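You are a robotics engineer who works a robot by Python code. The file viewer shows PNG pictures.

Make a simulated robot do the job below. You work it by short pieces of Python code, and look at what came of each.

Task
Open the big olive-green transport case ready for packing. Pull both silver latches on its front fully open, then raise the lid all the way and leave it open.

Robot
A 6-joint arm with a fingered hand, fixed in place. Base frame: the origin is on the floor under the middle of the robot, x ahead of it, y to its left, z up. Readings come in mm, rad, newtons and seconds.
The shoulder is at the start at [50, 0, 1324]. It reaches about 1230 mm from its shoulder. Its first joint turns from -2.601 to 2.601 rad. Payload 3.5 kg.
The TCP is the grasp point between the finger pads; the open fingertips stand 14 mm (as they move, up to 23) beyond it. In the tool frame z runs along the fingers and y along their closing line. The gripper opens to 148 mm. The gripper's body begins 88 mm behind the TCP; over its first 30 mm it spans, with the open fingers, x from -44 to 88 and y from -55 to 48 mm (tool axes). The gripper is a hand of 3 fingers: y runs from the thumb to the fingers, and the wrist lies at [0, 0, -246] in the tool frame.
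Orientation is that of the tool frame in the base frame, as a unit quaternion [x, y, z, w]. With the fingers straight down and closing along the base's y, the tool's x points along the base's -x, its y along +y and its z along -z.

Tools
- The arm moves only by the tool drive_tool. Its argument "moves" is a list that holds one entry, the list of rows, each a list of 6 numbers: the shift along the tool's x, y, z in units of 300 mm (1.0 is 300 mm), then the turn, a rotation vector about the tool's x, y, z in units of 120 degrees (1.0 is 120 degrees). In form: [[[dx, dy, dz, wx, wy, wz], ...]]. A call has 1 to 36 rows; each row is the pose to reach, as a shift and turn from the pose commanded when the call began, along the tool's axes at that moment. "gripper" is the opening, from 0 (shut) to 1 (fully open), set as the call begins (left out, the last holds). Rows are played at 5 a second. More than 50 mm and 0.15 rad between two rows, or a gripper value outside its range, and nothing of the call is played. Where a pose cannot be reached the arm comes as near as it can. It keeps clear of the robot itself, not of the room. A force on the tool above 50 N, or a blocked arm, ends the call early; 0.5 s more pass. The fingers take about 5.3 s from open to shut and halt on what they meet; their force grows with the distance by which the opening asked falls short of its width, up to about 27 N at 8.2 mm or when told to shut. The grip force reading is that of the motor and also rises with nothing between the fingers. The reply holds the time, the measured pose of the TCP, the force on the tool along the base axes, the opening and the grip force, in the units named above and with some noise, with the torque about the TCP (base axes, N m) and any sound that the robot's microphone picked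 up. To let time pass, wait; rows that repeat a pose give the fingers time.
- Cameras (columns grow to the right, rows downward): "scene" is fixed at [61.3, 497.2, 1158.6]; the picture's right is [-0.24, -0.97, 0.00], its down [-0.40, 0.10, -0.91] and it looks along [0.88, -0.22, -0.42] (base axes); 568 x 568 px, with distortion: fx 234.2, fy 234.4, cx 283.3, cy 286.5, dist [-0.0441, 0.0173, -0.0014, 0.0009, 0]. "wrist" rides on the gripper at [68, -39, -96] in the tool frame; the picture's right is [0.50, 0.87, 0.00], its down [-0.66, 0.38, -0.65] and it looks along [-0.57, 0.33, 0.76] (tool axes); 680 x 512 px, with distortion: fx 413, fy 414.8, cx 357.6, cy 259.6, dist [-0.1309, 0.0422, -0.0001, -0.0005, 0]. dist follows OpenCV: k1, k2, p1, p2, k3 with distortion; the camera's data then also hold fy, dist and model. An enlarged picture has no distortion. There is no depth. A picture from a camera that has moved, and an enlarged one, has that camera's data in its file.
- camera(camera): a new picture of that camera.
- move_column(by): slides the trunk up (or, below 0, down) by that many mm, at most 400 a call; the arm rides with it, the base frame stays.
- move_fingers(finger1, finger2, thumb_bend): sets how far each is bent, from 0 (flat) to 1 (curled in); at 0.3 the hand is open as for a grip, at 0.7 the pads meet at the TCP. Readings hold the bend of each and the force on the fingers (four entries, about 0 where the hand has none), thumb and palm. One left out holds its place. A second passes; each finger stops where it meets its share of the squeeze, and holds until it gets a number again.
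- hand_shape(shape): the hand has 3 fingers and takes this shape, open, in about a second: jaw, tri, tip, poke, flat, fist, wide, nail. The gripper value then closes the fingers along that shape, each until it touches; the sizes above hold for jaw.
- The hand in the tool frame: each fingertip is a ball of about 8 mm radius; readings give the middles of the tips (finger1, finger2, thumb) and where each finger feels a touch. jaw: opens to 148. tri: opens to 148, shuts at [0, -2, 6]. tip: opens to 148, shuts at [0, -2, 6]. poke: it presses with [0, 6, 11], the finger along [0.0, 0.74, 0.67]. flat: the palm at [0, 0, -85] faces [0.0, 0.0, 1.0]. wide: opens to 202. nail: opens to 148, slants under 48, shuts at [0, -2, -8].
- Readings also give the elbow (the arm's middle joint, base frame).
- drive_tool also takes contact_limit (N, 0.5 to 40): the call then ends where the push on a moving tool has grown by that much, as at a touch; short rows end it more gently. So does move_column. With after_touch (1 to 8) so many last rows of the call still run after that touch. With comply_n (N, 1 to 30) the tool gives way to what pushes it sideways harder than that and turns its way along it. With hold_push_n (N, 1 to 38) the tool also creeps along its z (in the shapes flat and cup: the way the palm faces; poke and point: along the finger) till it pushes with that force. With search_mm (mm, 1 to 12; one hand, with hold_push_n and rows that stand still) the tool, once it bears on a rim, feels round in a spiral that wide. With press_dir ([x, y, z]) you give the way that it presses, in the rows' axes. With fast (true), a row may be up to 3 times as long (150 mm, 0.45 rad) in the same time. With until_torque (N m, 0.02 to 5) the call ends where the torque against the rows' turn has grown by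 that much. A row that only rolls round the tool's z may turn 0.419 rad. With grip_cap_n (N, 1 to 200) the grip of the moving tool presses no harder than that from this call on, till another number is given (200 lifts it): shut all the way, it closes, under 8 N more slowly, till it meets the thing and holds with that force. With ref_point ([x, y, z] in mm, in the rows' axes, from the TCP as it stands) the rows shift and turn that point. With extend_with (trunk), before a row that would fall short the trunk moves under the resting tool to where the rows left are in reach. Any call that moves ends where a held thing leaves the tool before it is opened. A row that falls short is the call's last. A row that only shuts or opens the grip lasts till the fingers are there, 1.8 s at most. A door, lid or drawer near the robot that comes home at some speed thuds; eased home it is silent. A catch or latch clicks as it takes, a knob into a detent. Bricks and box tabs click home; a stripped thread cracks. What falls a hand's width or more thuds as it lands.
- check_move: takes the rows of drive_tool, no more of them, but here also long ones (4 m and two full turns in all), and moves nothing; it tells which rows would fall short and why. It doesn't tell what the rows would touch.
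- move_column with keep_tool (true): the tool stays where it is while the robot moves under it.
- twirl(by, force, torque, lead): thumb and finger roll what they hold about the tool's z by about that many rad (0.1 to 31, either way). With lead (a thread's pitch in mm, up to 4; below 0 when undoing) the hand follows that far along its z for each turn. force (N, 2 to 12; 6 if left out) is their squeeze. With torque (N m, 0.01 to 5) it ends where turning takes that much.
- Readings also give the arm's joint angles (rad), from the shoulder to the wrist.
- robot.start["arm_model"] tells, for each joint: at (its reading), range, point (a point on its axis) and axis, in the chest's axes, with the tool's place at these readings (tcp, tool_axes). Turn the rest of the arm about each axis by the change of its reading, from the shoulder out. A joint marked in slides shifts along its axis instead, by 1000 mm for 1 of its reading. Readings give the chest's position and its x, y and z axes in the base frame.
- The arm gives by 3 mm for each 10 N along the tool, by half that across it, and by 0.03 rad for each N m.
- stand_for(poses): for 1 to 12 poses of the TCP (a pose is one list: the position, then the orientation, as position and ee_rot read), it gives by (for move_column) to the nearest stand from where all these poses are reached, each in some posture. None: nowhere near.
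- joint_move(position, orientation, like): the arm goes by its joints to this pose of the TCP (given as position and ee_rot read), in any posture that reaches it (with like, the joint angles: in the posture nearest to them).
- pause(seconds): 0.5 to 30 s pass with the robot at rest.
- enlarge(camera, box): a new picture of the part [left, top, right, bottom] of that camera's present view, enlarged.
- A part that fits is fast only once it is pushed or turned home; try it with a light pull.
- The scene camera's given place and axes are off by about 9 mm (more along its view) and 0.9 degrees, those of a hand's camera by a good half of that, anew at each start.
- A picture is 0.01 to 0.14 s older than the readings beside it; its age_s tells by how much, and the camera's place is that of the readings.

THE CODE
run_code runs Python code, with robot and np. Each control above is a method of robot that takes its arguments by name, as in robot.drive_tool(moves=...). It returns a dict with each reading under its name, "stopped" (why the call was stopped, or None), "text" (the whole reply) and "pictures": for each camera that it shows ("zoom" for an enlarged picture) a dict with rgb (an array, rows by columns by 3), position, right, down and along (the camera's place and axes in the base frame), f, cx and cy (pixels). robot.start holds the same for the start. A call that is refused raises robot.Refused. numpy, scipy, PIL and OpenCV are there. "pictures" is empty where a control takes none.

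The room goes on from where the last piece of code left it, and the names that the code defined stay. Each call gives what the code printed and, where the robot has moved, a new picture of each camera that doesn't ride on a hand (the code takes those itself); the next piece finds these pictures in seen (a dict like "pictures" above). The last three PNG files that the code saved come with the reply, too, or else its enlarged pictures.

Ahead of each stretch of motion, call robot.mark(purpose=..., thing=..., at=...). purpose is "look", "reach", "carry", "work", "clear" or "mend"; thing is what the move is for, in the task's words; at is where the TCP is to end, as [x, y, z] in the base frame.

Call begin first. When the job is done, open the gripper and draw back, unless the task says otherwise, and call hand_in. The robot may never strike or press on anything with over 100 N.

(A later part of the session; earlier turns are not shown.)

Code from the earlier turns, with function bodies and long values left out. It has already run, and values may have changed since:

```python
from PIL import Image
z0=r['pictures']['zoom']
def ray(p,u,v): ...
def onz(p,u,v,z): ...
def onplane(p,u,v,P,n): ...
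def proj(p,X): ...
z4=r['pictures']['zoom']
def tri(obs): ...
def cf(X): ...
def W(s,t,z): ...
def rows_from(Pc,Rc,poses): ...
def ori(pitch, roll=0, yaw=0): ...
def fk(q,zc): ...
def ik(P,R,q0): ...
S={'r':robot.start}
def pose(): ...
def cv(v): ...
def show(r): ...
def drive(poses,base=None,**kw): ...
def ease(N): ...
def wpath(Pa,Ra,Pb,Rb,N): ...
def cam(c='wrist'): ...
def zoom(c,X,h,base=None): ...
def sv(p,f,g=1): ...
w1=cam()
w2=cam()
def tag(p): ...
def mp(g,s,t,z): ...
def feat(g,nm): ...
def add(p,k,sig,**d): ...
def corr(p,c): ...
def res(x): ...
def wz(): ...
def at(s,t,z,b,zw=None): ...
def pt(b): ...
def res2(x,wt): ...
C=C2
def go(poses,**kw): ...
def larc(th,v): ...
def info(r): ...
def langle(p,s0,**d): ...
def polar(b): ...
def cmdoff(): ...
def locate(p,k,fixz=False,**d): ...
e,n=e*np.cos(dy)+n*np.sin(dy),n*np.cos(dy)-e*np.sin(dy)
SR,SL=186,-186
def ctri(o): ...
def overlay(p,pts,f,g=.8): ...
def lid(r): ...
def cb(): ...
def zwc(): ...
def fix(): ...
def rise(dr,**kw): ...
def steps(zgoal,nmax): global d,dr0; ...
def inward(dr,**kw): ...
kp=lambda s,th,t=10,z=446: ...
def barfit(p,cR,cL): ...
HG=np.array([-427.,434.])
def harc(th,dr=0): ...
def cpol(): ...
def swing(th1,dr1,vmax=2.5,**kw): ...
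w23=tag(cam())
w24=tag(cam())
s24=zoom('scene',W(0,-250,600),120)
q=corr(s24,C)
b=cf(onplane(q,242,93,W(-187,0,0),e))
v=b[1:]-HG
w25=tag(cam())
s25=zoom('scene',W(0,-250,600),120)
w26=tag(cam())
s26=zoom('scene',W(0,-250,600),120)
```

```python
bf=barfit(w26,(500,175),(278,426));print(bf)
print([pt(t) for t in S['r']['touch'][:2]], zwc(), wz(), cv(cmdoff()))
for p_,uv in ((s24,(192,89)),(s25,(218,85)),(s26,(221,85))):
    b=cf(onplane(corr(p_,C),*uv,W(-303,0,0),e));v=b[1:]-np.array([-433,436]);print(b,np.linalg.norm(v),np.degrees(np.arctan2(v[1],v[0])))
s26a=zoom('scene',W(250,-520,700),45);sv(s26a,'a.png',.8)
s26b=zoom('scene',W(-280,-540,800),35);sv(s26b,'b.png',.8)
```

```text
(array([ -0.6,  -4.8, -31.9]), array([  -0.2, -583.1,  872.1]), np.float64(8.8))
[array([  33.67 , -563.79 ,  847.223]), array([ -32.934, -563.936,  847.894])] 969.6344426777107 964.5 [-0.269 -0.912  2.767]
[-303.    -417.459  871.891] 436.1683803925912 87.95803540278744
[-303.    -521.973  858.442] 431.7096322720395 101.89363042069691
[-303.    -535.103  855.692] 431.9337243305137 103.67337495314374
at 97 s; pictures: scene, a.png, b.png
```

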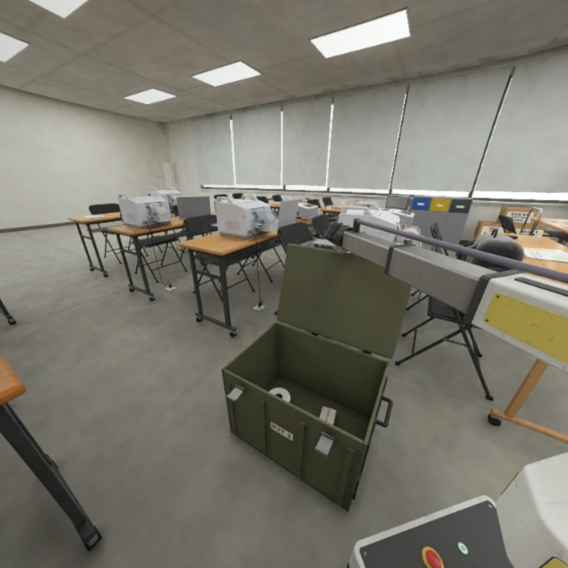

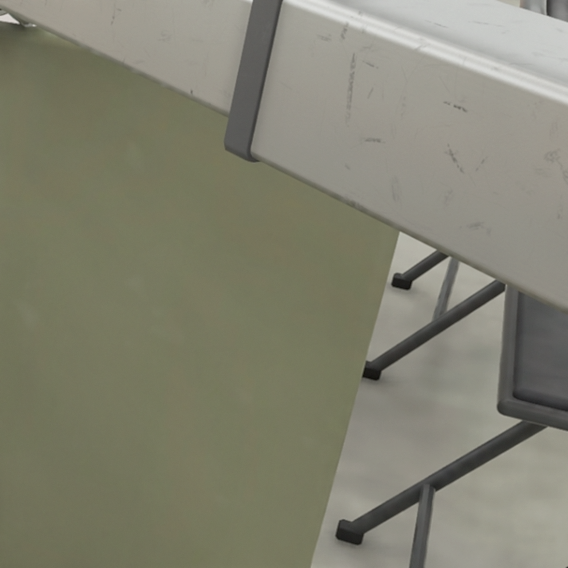

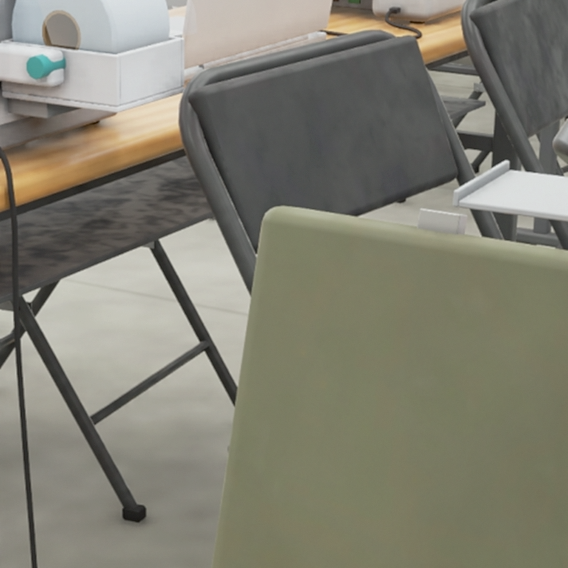

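```python
def cmdpose():
    key='fingertips at the last pose, as now bent (base frame)'
    f=lambda v: np.array(robot.check_move(moves=[[list(map(float,v))+[0,0,0]]])[key]).mean(0)
    o=f([0,0,0]);M=np.array([(f(v)-o)/1500 for v in np.eye(3)*5]).T
    U,_,Vt=np.linalg.svd(M);R=U@Vt
    return o-R@np.mean(S['r']['fingertips'],0),R
BAR=bf[1][1:]
robot.mark(purpose='clear',thing='handle of the lid',at=[float(x) for x in W(0,-330,930)])
r=show(robot.move_fingers(thumb_bend=0.55));info(r)
S['cmd']=cmdpose();Pc,Rc=S['cmd'];print('bar in cmd frame',Rc.T@(W(0,*BAR)-Pc),zwc(),wz())
zw=wz()+0.5
pp=[at(0,*BAR,[0,y,z],zw) for y,z in ((-3,-32),(0,-30),(-0.5,-25),(-2.5,-19),(-4.5,-13),(-7,-7),(-10,-1),(-13,5),(-14,12),(-14,22),(-13,35))]
print(robot.check_move(moves=rows_from(Pc,Rc,pp))['text'])
r=go(pp);info(r)
w27=tag(cam());sv(w27,'b.png',.8)
s27=zoom('scene',W(-280,-540,800),35);sv(s27,'c.png',.8)
```

```text
t 97.7 stop None | tcp [   0.2 -609.3  851.7] pitch 27.3 F [ 0.6 -0.9  7.6] M [-0.32  0.04  0.07] chest 963.9 w 18.9 ff [3.5, 3.8, 0.0, 0.0, 0.0, 0.1]
    {'mean force': [2.5, -1.65, 16.76], 'touch': [[32.7, 25.2, -36.9], [-32.9, 24.3, -36.5], None]}
[[6.8, -3.4, 5.5], [-5.6, -3.2, 6.1], [-0.1, -36.4, 5.7]] ball [   0.2 -612.   843.8] touch [array([  33. , -565.1,  846.3]), array([ -32.6, -565.6,  846.7]), None]
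bar in cmd frame [  0.151  -3.022 -31.143] 965.4800906705607 963.4
every row is in reach
fingertips at the last pose, as now bent (base frame): [[1018.0, -37.0, 874.0], [1026.0, -29.0, 874.0], [1030.0, -41.0, 904.0]]
t 98.7 stop stopped in row 4: the held thing left the tool; the commanded pose is now the measured one | tcp [  -0.9 -605.6  860.8] pitch 24.8 F [ 0.   0.4 -2.7] M [ 0.02 -0.05  0.02] chest 964.8 w 22.1 ff [1.5, 0.6, 0.0, 0.1, 0.0, 0.1]
    {'touch': [[24.7, 4.3, -21.8], [-24.0, 4.1, -21.8], None], "joints allow a turn about the tool's z of": [4.887, -1.047], 'stopped in row 4': 'the held thing left the tool; the commanded pose is now the measured one'}
[[5.6, 1.1, 5.9], [-5.5, 1.7, 7.1], [-0.1, -36.4, 5.7]] ball [  -0.9 -608.5  853. ] touch [array([  23.9, -584.1,  866. ]), array([ -24.8, -583.9,  866.3]), None]
at 99 s; pictures: scene, b.png, c.png
```

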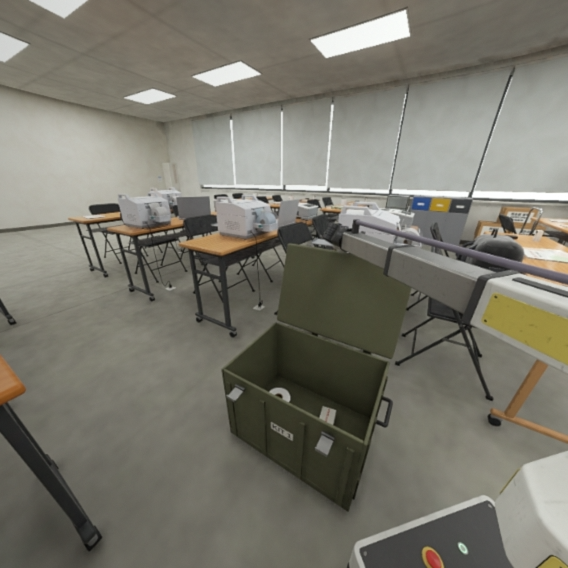

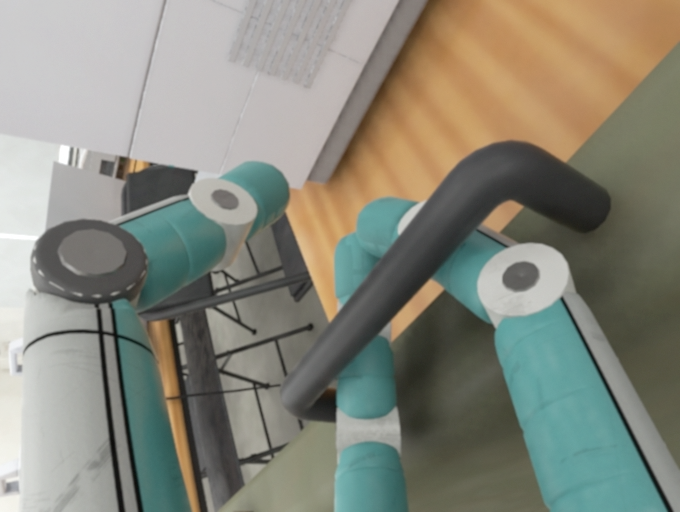

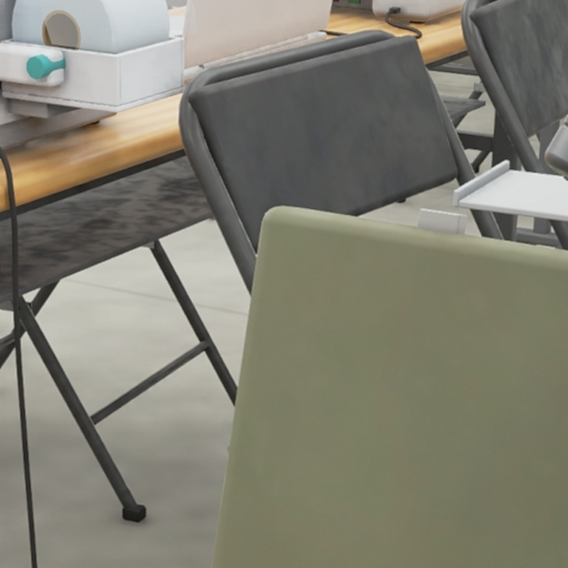

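```python
path=[(-3,-21),(-4.5,-17),(-6.5,-12),(-9,-7),(-12.5,-1),(-15,5),(-15.5,12),(-15,22),(-13,35)]
for k in range(4):
    S['cmd']=cmdpose();Pc,Rc=S['cmd'];bb=Rc.T@(W(0,*BAR)-Pc);print('bar in cmd frame',bb,zwc(),wz())
    pp=[at(0,*BAR,[0,y,z],zw) for y,z in path if z>bb[2]+1]
    if not pp: break
    r=go(pp);info(r)
    if r['stopped'] is None or 'held' not in r['stopped'] or np.linalg.norm(r['wrist_force'])>10: break
w28=tag(cam());sv(w28,'b.png',.8)
s28=zoom('scene',W(-280,-540,800),35);sv(s28,'c.png',.8)
```

```text
bar in cmd frame [ -0.127  -0.047 -24.569] 964.5510774616557 964.3
t 99.5 stop stopped in row 3: the held thing left the tool; the commanded pose is now the measured one | tcp [  -0.2 -591.6  861.5] pitch 24.8 F [ 0.1  0.2 -0.3] M [ 0.03 -0.04  0.01] chest 964.9 w 21.7 ff [0.1, 0.1, 0.0, 0.0, 0.0, 0.0]
    {"joints allow a turn about the tool's z of": [4.887, -1.047], 'stopped in row 3': 'the held thing left the tool; the commanded pose is now the measured one'}
[[6.6, 0.2, 5.7], [-5.8, 0.8, 7.0], [-0.1, -36.4, 5.7]] ball [  -0.2 -594.6  853.7] touch []
bar in cmd frame [ -0.329  -5.55  -12.396] 964.8630022304212 964.4
t 101.2 stop None | tcp [  -1.  -545.7  872.8] pitch 22.0 F [-0.1  0.4  1. ] M [-0.04  0.    0.03] chest 964.8 w 21.4 ff [0.1, 0.1, 0.1, 0.0, 0.0, 0.0]
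    {"joints allow a turn about the tool's z of": [4.712, -1.047]}
[[6.6, 0.2, 5.7], [-5.8, 0.8, 7.0], [-0.1, -36.4, 5.7]] ball [  -1.  -549.   865.1] touch []
at 101 s; pictures: scene, b.png, c.png
```

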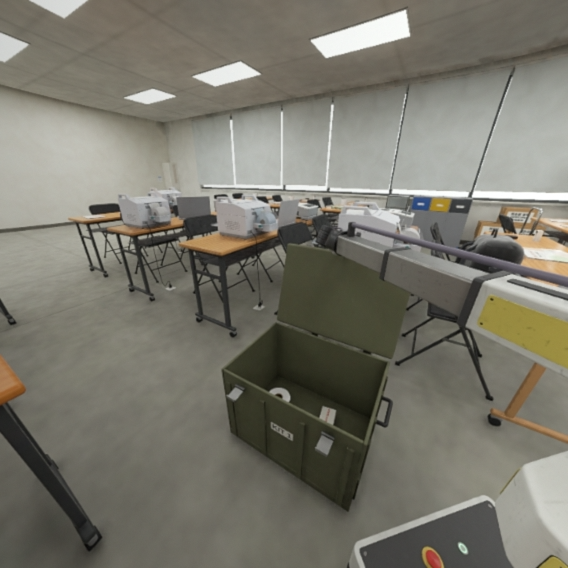

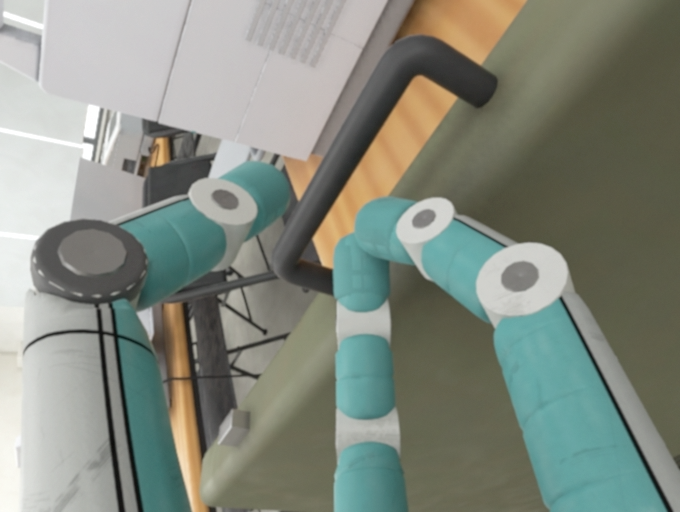

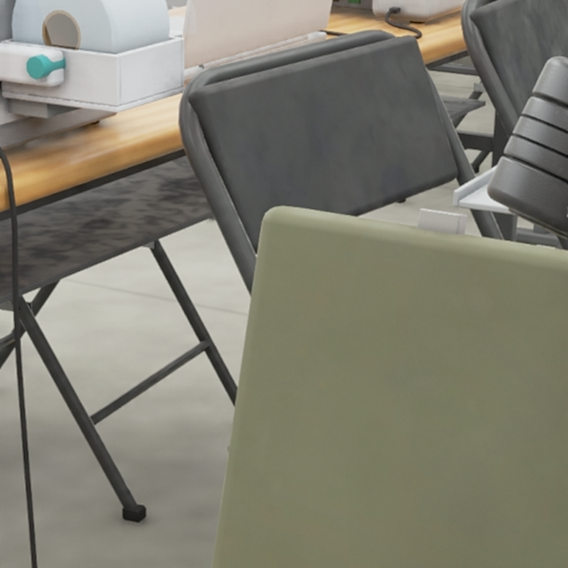

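```python
Pc,Rc=S['cmd'];Pe=Pc+n*330
robot.mark(purpose='clear',thing='lid of the olive-green transport case',at=[float(x) for x in Pe])
pp=[(Pc+(Pe-Pc)*u,Rc) for u in ease(18)]
r=go(pp,gripper=1);info(r)
sb=cam('scene')
fz=robot.enlarge(camera='scene',box=[200,300,420,520])['pictures']['zoom']
Image.fromarray(np.hstack([z0['rgb'],fz['rgb']])).save('a.png')
l1=zoom('scene',W(SL,35,400),16,sb);l2=zoom('scene',W(SR,35,400),20,sb)
Image.fromarray(np.hstack([l1['rgb'],l2['rgb']])).save('b.png')
w29=tag(cam());sv(w29,'c.png',.8)
```

```text
t 105.1 stop None | tcp [  -0.5 -215.9  872.7] pitch 21.9 F [-0.4 -0.5  0.7] M [ 0.03 -0.01 -0.02] chest 964.9 w 147.9 ff [0.0, 0.1, 0.0, 0.0, 0.1, 0.1]
    {"joints allow a turn about the tool's z of": [4.538, -1.222]}
[[71.3, 40.7, 5.8], [-70.9, 40.9, 6.4], [0.3, -82.1, 6.1]] ball [  -0.4 -219.3  865. ] touch []
at 105 s; pictures: scene, a.png, b.png, c.png
```

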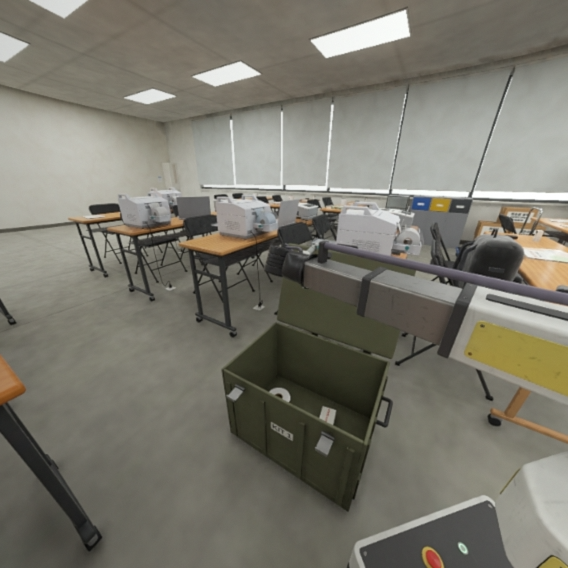

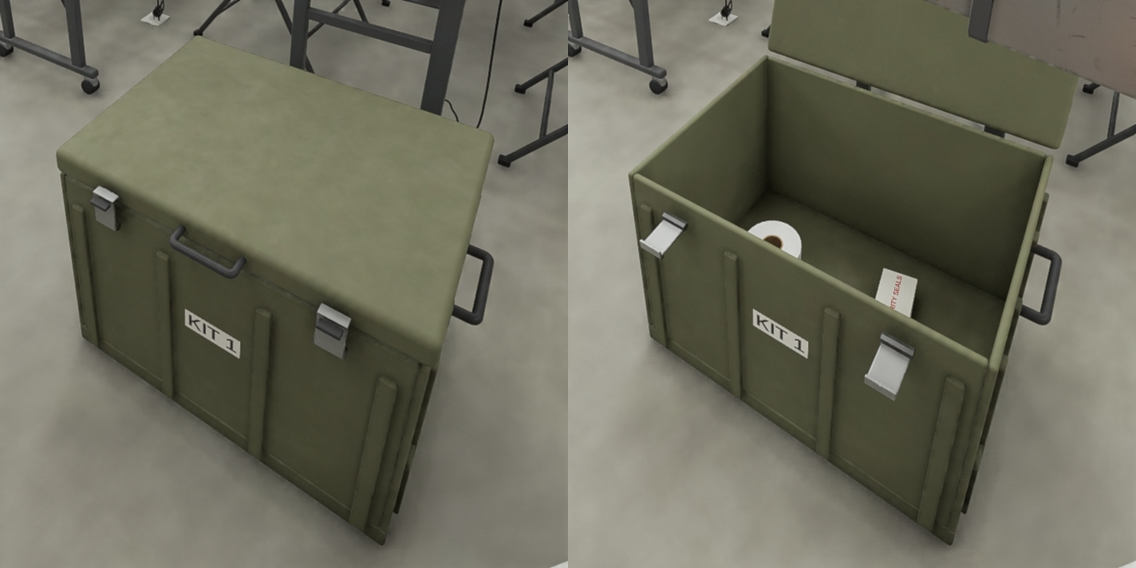

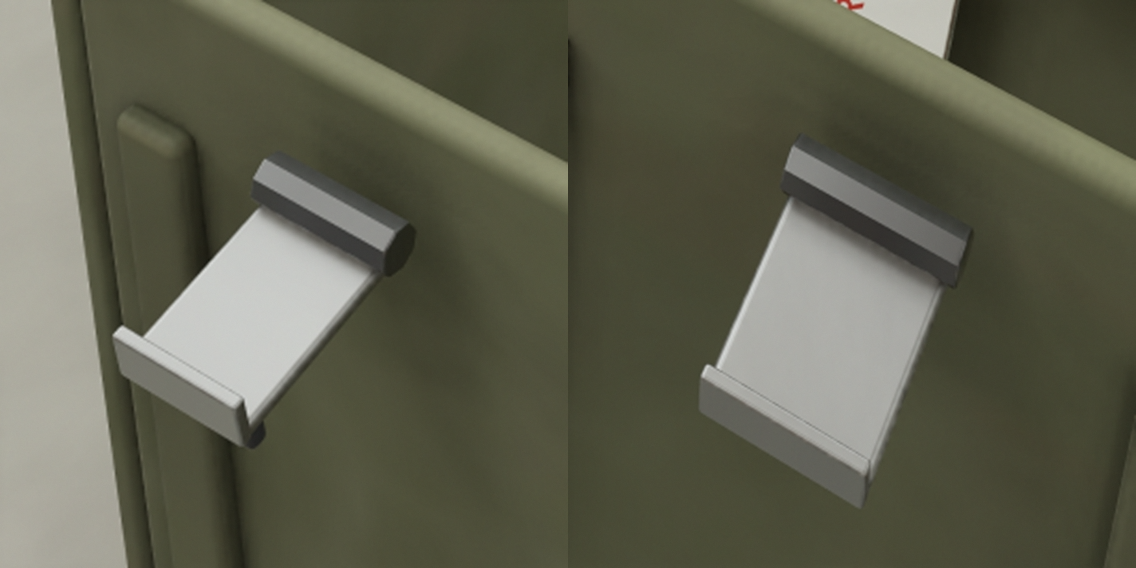

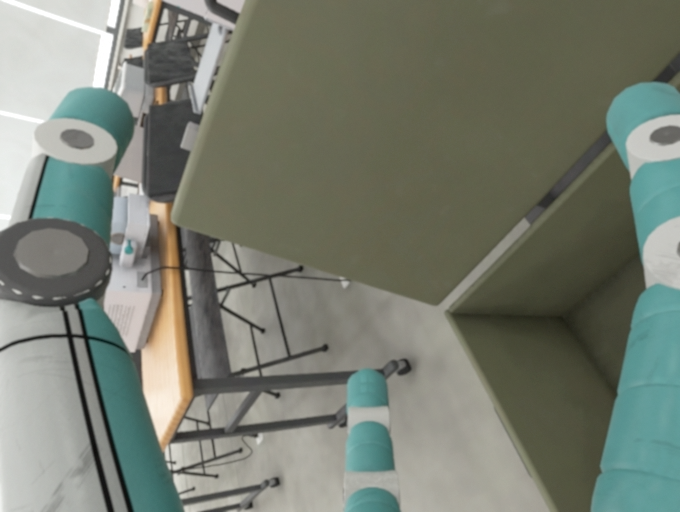

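Request:
hand_in()

```text
Handed in.
```

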